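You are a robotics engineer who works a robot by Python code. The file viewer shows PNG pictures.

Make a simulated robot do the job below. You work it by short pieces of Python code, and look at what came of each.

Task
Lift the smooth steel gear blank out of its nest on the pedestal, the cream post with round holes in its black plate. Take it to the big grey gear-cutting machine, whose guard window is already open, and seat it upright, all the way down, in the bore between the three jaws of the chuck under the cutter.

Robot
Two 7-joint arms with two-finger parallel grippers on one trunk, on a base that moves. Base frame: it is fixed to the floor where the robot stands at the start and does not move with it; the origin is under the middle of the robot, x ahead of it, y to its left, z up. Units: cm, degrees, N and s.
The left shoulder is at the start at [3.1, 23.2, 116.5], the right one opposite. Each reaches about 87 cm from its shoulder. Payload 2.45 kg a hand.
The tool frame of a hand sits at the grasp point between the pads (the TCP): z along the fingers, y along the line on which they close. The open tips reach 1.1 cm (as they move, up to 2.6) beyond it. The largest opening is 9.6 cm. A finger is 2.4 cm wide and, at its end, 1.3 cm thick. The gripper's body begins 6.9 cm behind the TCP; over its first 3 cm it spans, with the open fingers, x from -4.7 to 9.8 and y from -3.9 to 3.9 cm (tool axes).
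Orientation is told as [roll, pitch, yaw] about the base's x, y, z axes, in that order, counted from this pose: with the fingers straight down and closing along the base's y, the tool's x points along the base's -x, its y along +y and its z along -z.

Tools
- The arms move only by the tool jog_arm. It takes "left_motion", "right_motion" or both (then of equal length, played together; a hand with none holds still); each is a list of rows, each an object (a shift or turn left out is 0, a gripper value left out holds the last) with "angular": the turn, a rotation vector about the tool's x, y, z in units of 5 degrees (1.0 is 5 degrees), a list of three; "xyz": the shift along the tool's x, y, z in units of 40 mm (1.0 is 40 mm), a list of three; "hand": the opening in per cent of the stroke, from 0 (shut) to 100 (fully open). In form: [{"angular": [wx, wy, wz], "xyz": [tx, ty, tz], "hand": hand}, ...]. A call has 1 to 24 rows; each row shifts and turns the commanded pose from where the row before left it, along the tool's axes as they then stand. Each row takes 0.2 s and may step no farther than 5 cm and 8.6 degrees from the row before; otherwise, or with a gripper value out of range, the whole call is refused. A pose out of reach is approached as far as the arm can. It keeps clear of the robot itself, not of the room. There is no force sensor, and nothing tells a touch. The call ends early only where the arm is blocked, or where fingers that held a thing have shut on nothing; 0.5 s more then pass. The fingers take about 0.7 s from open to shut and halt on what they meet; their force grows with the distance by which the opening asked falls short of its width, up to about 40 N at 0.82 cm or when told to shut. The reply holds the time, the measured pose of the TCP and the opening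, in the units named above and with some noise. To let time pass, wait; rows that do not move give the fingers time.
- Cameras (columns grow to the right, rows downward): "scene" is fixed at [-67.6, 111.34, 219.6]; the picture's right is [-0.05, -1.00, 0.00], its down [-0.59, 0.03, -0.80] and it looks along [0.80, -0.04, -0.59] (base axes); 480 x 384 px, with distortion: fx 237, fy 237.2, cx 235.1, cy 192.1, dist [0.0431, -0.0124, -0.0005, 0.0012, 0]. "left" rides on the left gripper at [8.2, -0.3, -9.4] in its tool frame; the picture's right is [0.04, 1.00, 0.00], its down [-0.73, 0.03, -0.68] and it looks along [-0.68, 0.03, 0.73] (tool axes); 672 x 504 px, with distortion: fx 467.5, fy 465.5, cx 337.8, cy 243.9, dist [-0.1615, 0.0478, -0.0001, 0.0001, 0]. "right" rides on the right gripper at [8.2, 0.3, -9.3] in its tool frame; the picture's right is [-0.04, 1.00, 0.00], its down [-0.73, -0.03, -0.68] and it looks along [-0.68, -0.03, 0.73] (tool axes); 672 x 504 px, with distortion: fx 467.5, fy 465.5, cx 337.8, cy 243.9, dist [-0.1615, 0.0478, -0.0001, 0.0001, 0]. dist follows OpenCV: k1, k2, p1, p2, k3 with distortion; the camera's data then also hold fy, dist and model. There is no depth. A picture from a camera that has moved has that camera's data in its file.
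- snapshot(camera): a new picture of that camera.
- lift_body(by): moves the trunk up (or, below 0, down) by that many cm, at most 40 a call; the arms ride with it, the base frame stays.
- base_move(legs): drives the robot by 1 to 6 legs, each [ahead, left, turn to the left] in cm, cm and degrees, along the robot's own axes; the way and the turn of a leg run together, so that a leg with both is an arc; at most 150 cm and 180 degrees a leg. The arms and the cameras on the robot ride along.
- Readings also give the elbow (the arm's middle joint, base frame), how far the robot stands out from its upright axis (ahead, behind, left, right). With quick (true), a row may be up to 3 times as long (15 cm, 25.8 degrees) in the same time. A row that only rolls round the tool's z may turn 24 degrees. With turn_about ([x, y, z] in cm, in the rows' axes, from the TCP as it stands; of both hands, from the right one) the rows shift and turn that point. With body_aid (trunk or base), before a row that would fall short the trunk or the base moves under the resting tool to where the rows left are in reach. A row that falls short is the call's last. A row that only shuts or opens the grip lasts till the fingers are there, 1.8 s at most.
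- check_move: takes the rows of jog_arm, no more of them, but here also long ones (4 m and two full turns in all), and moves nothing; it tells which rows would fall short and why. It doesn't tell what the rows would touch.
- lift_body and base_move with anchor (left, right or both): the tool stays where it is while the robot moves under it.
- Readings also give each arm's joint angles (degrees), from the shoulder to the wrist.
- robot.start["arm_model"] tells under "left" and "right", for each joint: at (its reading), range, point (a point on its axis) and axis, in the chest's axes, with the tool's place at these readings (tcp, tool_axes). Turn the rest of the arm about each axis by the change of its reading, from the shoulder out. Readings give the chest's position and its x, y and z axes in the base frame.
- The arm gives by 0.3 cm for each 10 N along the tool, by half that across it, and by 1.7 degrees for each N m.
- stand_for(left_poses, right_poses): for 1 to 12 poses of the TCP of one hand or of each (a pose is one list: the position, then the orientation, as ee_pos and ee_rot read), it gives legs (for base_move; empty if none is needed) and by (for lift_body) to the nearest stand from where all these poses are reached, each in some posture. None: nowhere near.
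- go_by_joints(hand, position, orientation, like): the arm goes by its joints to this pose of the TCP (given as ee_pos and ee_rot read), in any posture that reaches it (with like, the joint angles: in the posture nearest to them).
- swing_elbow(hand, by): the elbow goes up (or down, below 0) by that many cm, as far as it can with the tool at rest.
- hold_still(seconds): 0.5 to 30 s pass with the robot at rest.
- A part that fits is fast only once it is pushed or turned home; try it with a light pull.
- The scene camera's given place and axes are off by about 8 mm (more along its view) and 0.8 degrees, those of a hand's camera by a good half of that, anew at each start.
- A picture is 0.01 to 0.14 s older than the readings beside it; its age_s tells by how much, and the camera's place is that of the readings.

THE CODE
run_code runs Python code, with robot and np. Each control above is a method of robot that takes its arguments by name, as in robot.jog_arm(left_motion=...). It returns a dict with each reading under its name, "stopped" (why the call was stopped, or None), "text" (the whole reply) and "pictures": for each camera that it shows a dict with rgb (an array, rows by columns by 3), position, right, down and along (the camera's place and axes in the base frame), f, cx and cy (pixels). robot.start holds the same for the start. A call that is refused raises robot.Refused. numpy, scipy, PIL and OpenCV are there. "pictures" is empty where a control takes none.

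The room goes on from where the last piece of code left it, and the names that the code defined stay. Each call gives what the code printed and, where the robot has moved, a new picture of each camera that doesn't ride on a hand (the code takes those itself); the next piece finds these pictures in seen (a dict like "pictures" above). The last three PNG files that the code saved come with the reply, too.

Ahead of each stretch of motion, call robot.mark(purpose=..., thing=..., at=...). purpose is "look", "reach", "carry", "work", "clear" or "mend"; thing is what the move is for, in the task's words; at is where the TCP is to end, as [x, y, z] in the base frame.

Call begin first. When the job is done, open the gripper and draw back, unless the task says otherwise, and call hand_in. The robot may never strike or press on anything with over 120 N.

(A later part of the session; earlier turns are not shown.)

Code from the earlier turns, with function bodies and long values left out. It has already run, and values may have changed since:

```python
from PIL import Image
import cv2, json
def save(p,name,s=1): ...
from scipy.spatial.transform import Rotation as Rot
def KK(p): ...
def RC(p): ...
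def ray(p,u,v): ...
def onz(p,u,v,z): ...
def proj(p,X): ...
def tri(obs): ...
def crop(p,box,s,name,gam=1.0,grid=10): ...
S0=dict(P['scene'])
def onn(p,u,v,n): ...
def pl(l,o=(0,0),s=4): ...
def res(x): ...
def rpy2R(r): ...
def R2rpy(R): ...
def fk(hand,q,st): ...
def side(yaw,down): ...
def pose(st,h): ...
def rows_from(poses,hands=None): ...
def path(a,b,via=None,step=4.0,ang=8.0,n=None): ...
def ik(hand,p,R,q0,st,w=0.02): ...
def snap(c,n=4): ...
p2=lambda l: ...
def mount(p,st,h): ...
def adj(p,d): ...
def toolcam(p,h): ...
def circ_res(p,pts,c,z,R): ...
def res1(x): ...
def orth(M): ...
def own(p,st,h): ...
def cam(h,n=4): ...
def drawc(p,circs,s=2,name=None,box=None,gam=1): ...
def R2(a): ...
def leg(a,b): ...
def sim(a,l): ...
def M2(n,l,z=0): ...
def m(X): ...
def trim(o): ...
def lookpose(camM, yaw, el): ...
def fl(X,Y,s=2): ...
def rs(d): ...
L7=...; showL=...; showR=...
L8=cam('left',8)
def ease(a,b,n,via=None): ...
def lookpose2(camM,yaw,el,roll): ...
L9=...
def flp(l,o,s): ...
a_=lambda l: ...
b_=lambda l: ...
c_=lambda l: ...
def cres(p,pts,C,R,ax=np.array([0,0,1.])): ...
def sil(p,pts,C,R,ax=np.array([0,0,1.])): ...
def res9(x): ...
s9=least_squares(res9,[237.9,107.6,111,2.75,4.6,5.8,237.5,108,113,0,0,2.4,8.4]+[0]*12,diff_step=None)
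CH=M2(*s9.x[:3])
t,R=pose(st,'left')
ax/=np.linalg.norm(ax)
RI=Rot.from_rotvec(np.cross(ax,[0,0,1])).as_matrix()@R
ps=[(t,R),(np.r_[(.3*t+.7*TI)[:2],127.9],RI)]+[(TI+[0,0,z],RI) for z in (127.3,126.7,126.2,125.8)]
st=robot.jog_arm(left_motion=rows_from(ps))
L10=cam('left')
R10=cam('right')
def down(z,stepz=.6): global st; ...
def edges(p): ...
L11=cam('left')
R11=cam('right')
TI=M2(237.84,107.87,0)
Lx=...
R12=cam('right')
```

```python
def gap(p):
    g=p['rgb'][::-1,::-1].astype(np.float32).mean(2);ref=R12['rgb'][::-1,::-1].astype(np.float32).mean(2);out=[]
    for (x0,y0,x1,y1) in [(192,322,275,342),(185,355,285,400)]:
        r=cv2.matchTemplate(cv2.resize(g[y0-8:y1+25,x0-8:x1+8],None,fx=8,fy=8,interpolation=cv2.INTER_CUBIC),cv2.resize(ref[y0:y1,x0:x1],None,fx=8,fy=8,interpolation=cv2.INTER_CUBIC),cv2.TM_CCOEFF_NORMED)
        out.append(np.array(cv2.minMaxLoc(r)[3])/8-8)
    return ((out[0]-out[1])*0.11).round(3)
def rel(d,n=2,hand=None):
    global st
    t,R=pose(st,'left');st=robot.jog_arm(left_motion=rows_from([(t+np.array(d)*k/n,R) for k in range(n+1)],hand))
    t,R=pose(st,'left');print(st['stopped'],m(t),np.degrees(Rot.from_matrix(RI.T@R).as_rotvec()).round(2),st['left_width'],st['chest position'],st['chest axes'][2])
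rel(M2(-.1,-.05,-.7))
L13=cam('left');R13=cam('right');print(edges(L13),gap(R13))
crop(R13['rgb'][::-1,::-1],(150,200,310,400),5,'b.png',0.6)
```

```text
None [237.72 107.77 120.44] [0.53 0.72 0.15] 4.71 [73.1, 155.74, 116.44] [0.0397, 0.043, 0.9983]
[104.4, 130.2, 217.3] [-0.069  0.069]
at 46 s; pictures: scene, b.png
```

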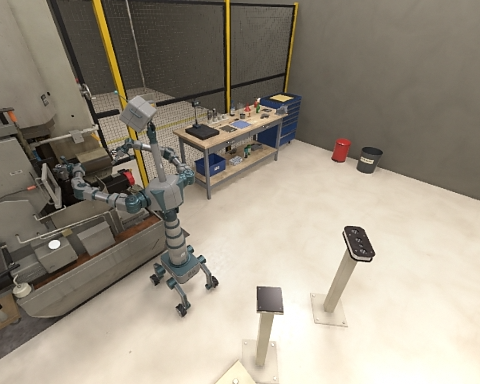

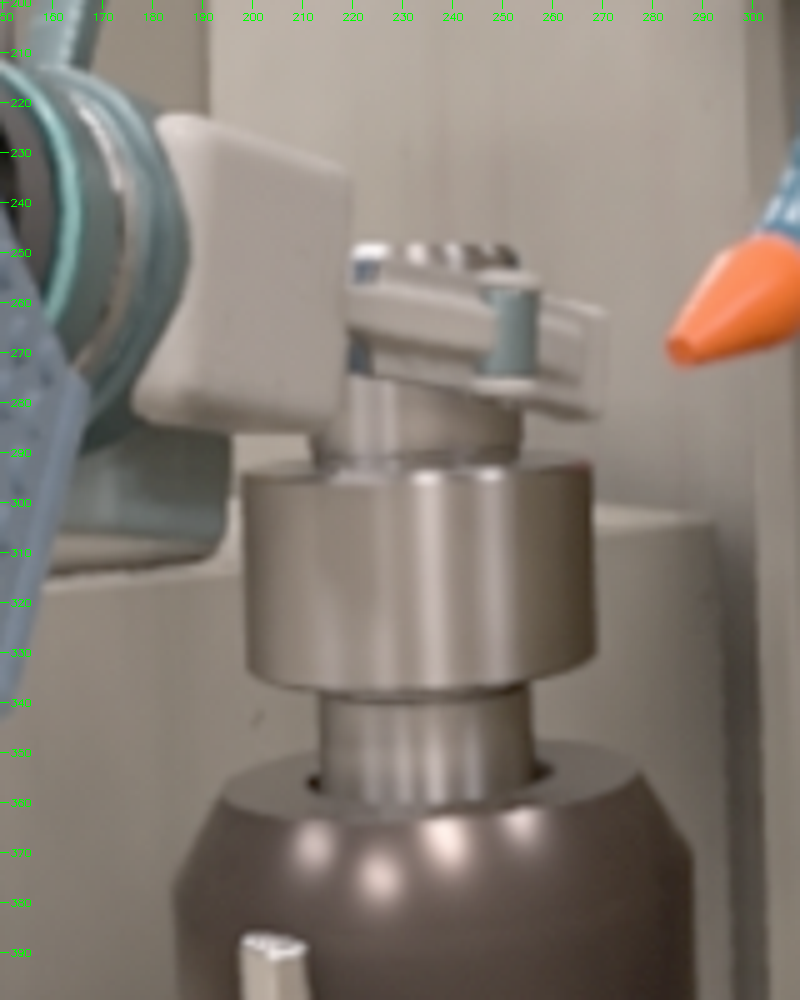

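```python
rel(M2(.1,.08,-.5),1)
L14=cam('left');R14=cam('right');print(edges(L14),gap(R14))
crop(R14['rgb'][::-1,::-1],(150,230,310,450),5,'b.png',0.6)
```

```text
None [237.68 107.74 120.45] [0.43 0.92 0.16] 4.71 [73.04, 155.57, 116.42] [0.0391, 0.0413, 0.9984]
[104.4, 130.2, 217.3] [-0.096  0.082]
at 46 s; pictures: scene, b.png
```

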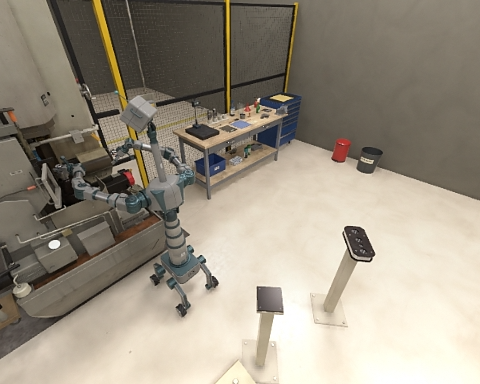

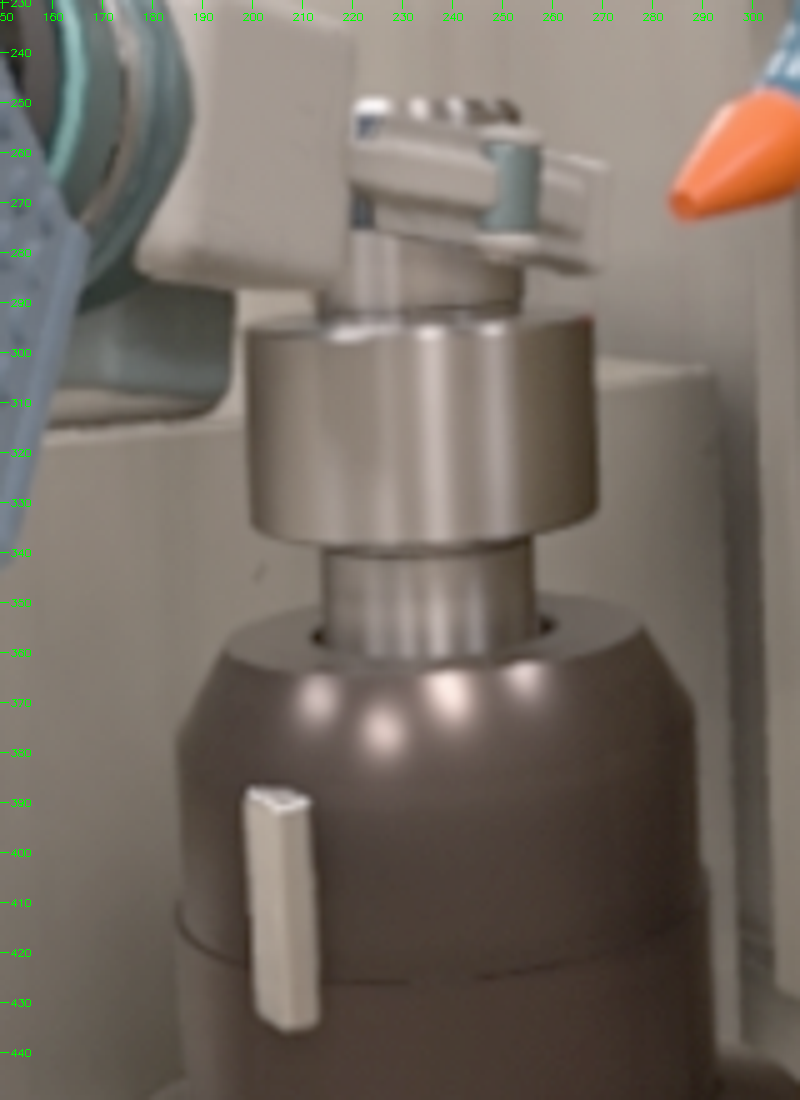

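```python
t,R=pose(st,'left')
robot.mark(purpose='clear',thing='gear blank',at=M2(212,90,126).tolist())
rows=rows_from([(t+[0,0,z],R) for z in (0,.55,1.1)])+[{'hand':90}]
st=robot.jog_arm(left_motion=rows);print(st['stopped'],m(pose(st,'left')[0]),st['left_width'],st['chest axes'][2])
L15=cam('left');R15=cam('right');print(edges(L15),gap(R15))
showL(L15)
crop(R15['rgb'][::-1,::-1],(150,230,310,450),5,'b.png',0.6)
```

```text
None [237.66 107.69 120.68] 8.65 [0.0395, 0.0405, 0.9984]
[105.0, 130.7, 217.9] [-0.082  0.069]
at 48 s; pictures: scene, left.png, b.png
```

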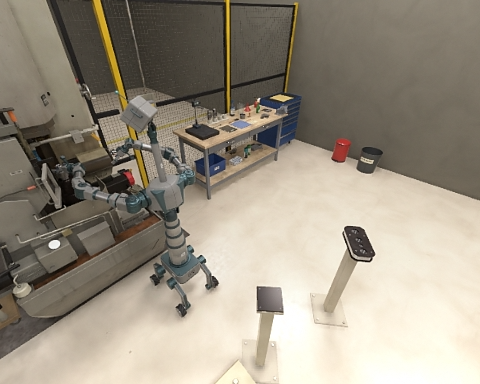

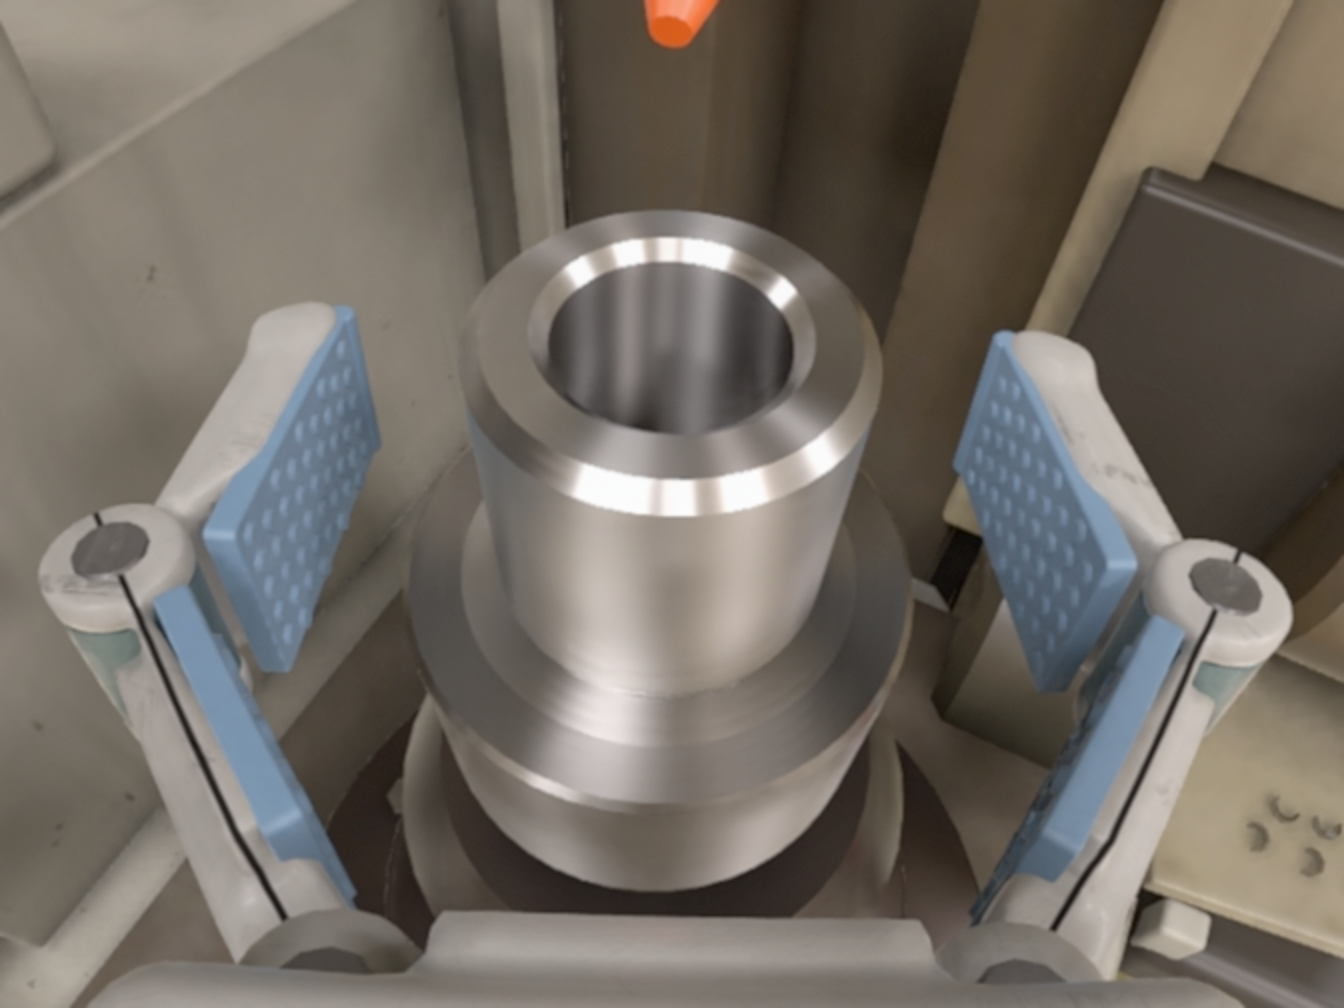

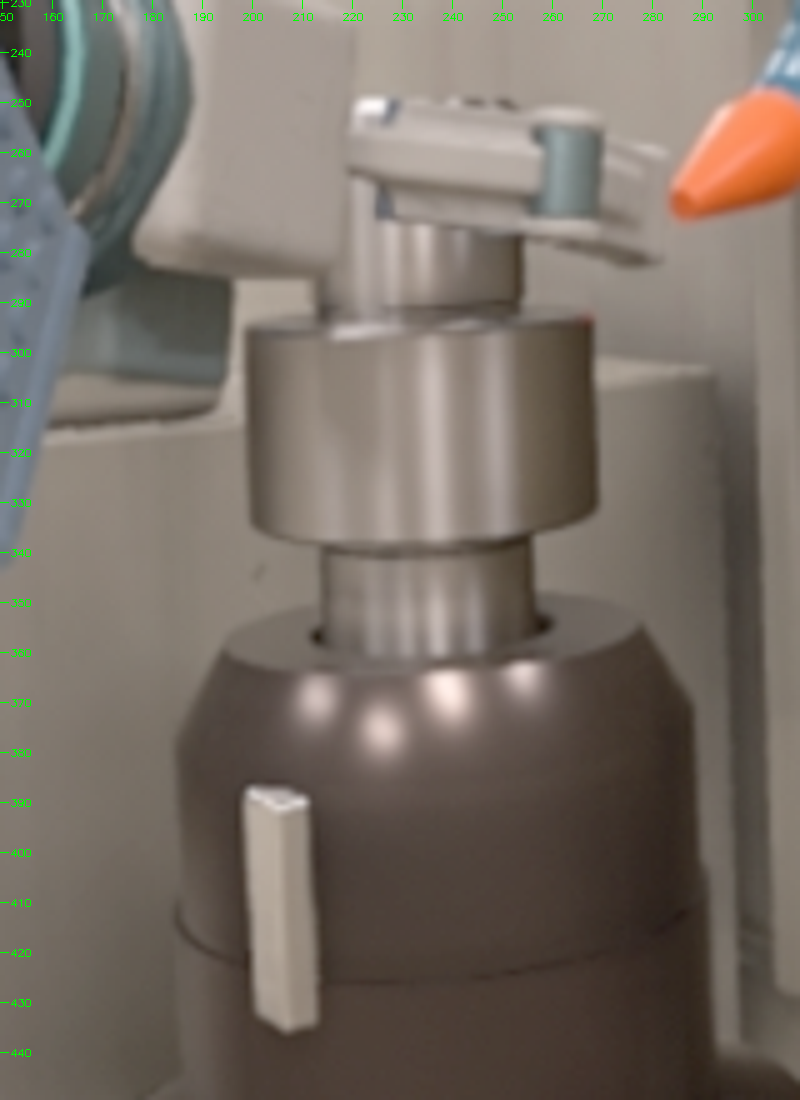

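```python
def stretch(p,box,s,lo,hi):
    x0,y0,x1,y1=box;a=p['rgb'][y0:y1,x0:x1].astype(np.float32)
    a=np.clip((a-lo)/(hi-lo),0,1)**.7*255
    return cv2.resize(a,None,fx=s,fy=s,interpolation=cv2.INTER_CUBIC).clip(0,255).astype(np.uint8)
Image.fromarray(np.hstack([stretch(L8,(95,110,167,165),9,2,45),stretch(L7,(252,45,324,100),9,2,45)])).save('a.png')
l8=adj(L8,np.r_[s9.x[19:22],0,0,0])
line=pl([(300,395),(340,352),(400,315),(470,290),(560,275)],(70,95),8)
for dz in (.5,.8,1,1.2,1.5): print(dz,[round(np.linalg.norm((onz(l8,u,v,CH[2]-dz)-CH)[:2]),2) for u,v in line])
# subpixel silhouettes in the right picture
def hedge(p,v,u0,u1):
    g=p['rgb'][::-1,::-1].astype(np.float32)[v-1:v+2].mean((0,2));d=np.abs(np.gradient(g));i=u0+d[u0:u1].argmax();return 671-(i+.5*(d[i-1]-d[i+1])/(d[i-1]-2*d[i]+d[i+1])),503-v
def mid(p,v,a,b):
    q=adj(p,s9.x[13:19]);o,d1=ray(q,*hedge(p,v,a-3,a+4));o,d2=ray(q,*hedge(p,v,b-3,b+4))
    D=np.linalg.norm((CH-o)[:2]);a1,a2=np.arctan2(d1[1],d1[0]),np.arctan2(d2[1],d2[0]);a0=np.arctan2(*(CH-o)[1::-1])
    return round(o[2]+D*(d1+d2)[2]/np.linalg.norm((d1+d2)[:2]),1),round(((a1+a2)/2-a0)*D,3),round(abs(a1-a2)*D,2)
for v,a,b in [(288,212,254),(299,198,268),(310,198,268),(320,199,269),(328,199,269),(342,213,256),(347,213,256),(385,185,289),(395,186,289),(430,186,291),(438,186,292)]: print(v,mid(R15,v,a,b))
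print(st['text'])
```

```text
0.5 [np.float64(2.34), np.float64(2.14), np.float64(1.92), np.float64(1.78), np.float64(1.84)]
0.8 [np.float64(2.54), np.float64(2.44), np.float64(2.31), np.float64(2.19), np.float64(2.2)]
1 [np.float64(2.7), np.float64(2.66), np.float64(2.57), np.float64(2.47), np.float64(2.45)]
1.2 [np.float64(2.88), np.float64(2.89), np.float64(2.83), np.float64(2.75), np.float64(2.7)]
1.5 [np.float64(3.17), np.float64(3.24), np.float64(3.23), np.float64(3.16), np.float64(3.09)]
288 (np.float64(118.6), np.float64(0.058), np.float64(4.68))
299 (np.float64(117.4), np.float64(0.05), np.float64(7.7))
310 (np.float64(116.1), np.float64(0.053), np.float64(7.74))
320 (np.float64(115.0), np.float64(0.05), np.float64(7.75))
328 (np.float64(114.1), np.float64(0.054), np.float64(7.74))
342 (np.float64(112.5), np.float64(0.068), np.float64(4.77))
347 (np.float64(112.0), np.float64(0.061), np.float64(4.76))
385 (np.float64(107.6), np.float64(-0.048), np.float64(11.56))
395 (np.float64(106.4), np.float64(-0.051), np.float64(11.55))
430 (np.float64(102.3), np.float64(-0.003), np.float64(12.03))
438 (np.float64(101.3), np.float64(-0.026), np.float64(12.05))
clock: 47.6
left_ee_pos: [100.37, 240.84, 120.68]
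left_ee_rot: [-1.1, 79.8, -110.7]
left_width: 8.65
left_joint angles: [108.4, 38.0, -105.4, 60.3, -152.5, 48.4, 79.5]
left_elbow: [65.4, 206.0, 123.76]
right_ee_pos: [112.72, 202.92, 121.06]
right_ee_rot: [-0.4, -47.1, 94.5]
right_width: 9.59
right_joint angles: [101.8, 14.5, -70.1, 74.6, -97.0, 67.1, -168.3]
right_elbow: [118.25, 158.45, 122.59]
left joints allow a turn about the tool's z of: [270.0, -110.0]
trunk travel left (down, up): [-33.3, 23.4]
robot x, y, heading: [72.39, 153.65, 43.9]
stands out: [84.6, 31.1, 49.4, 36.6]
chest position: [73.11, 155.43, 116.46]
chest axes: [[0.7191, 0.6926, -0.0566], [-0.6938, 0.7202, -0.0018], [0.0395, 0.0405, 0.9984]]
at 48 s; pictures: a.png
```

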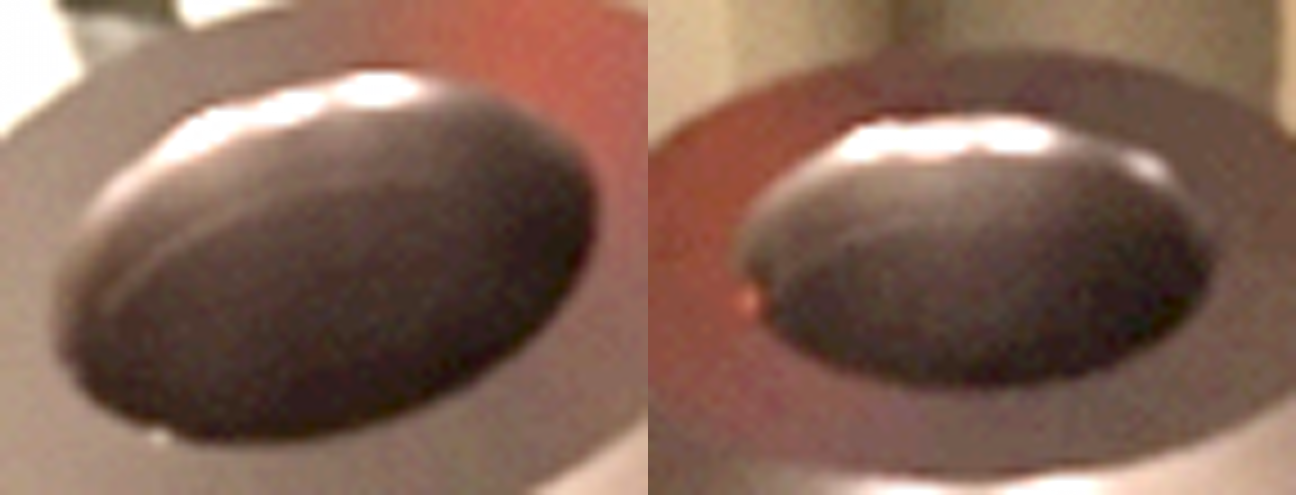

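```python
t,R=pose(st,'left')
tg=(M2(212,92,126),R)
rows=rows_from(ease((t,R),tg,11,via=t-R[:,2]*16),100)
r=robot.check_move(left_motion=rows);print(r['text'])
if r['text'].startswith('every'):
    robot.mark(purpose='clear',thing='gear blank',at=tg[0].tolist())
    st=robot.jog_arm(left_motion=rows);print(st['text'],m(np.array(st['left_elbow'])))
    L16=cam('left');R16=cam('right');S16=snap('scene');print(gap(R16))
    showL(L16);showR(R16)
    Image.fromarray(np.hstack([crop(S0,(10,130,130,240),5,'t.png',.7),crop(S16,(10,130,130,240),5,'t.png',.7)])).save('t.png')
```

```text
every row is in reach
clock: 50.9
left_ee_pos: [92.3, 211.97, 125.46]
left_ee_rot: [-1.1, 79.8, -110.4]
left_width: 9.61
left_joint angles: [124.6, 50.5, -101.5, 125.5, -146.0, 99.2, 92.0]
left_elbow: [56.2, 205.0, 128.57]
right_ee_pos: [112.71, 202.95, 121.08]
right_ee_rot: [-0.4, -47.1, 94.5]
right_width: 9.59
right_joint angles: [101.8, 14.3, -70.1, 74.3, -97.0, 67.1, -168.5]
right_elbow: [118.29, 158.54, 122.83]
left joints allow a turn about the tool's z of: [290.0, -100.0]
trunk travel left (down, up): [-33.3, 23.4]
robot x, y, heading: [72.39, 153.65, 43.9]
stands out: [68.8, 31.1, 55.0, 36.6]
chest position: [73.09, 155.41, 116.49]
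chest axes: [[0.7191, 0.6926, -0.056], [-0.6938, 0.7202, -0.0015], [0.0393, 0.0399, 0.9984]] [180.91 111.6  128.57]
[-0.082  0.082]
at 51 s; pictures: scene, left.png, right.png, t.png
```

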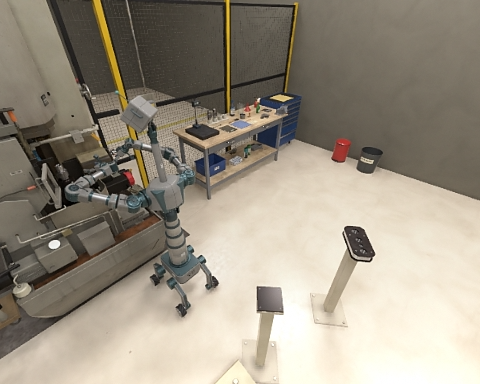

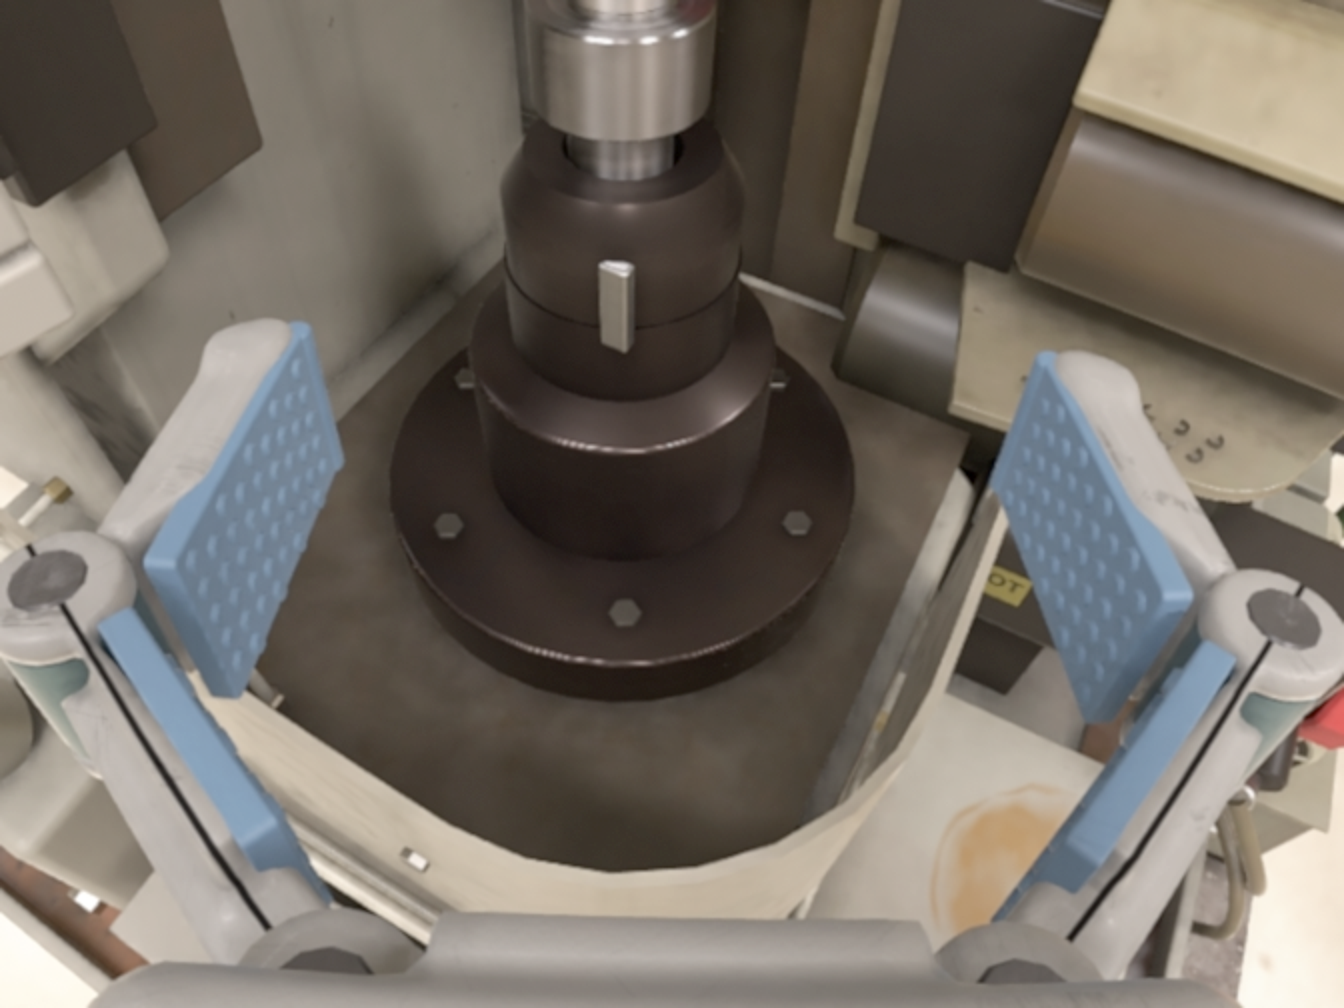

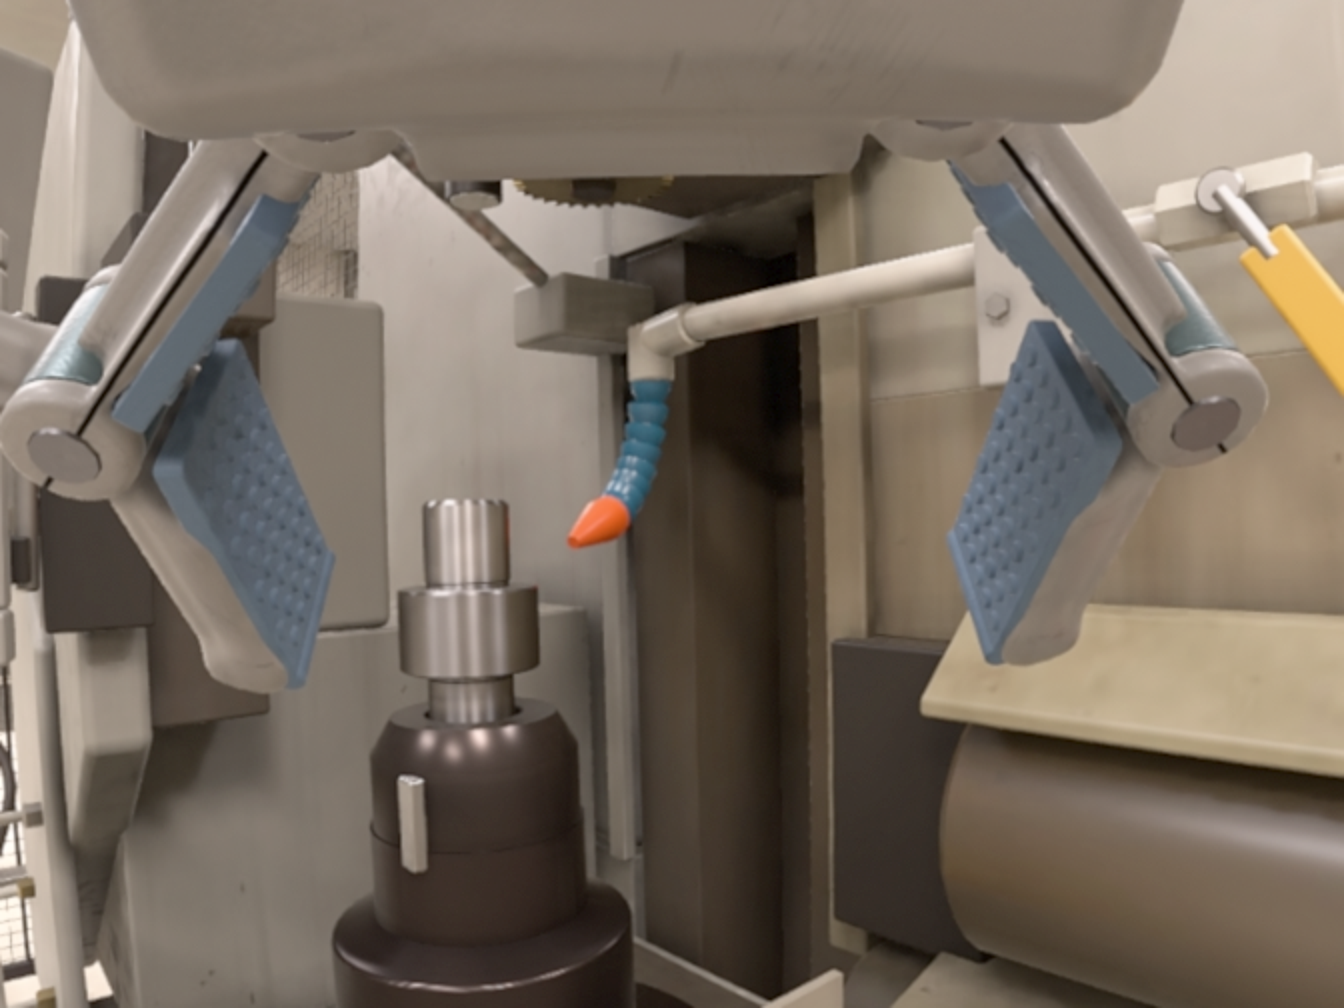

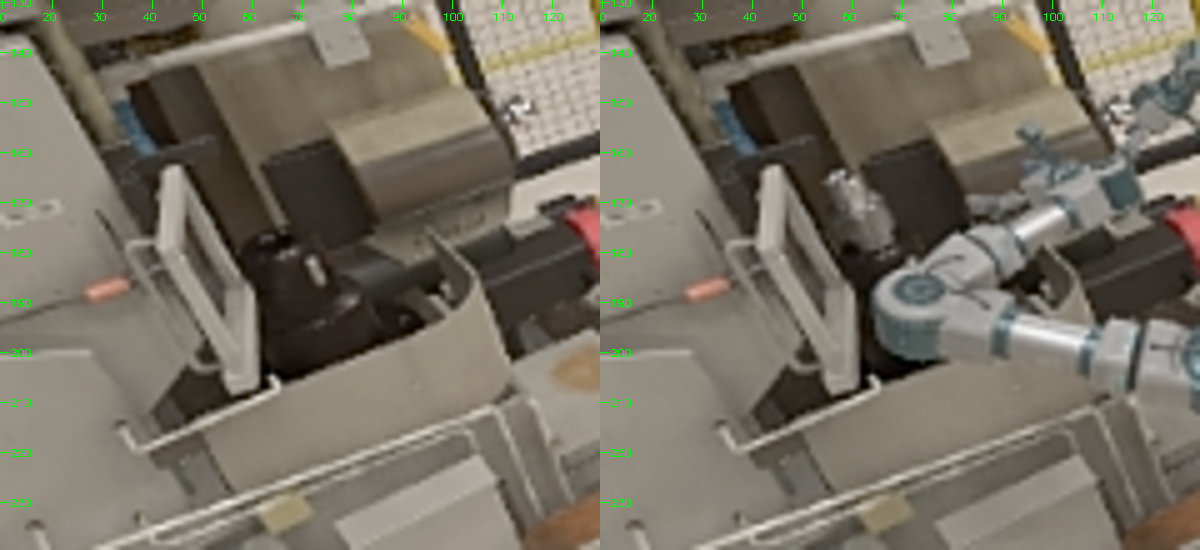

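Request:
hand_in()

```text
Handed in.
```

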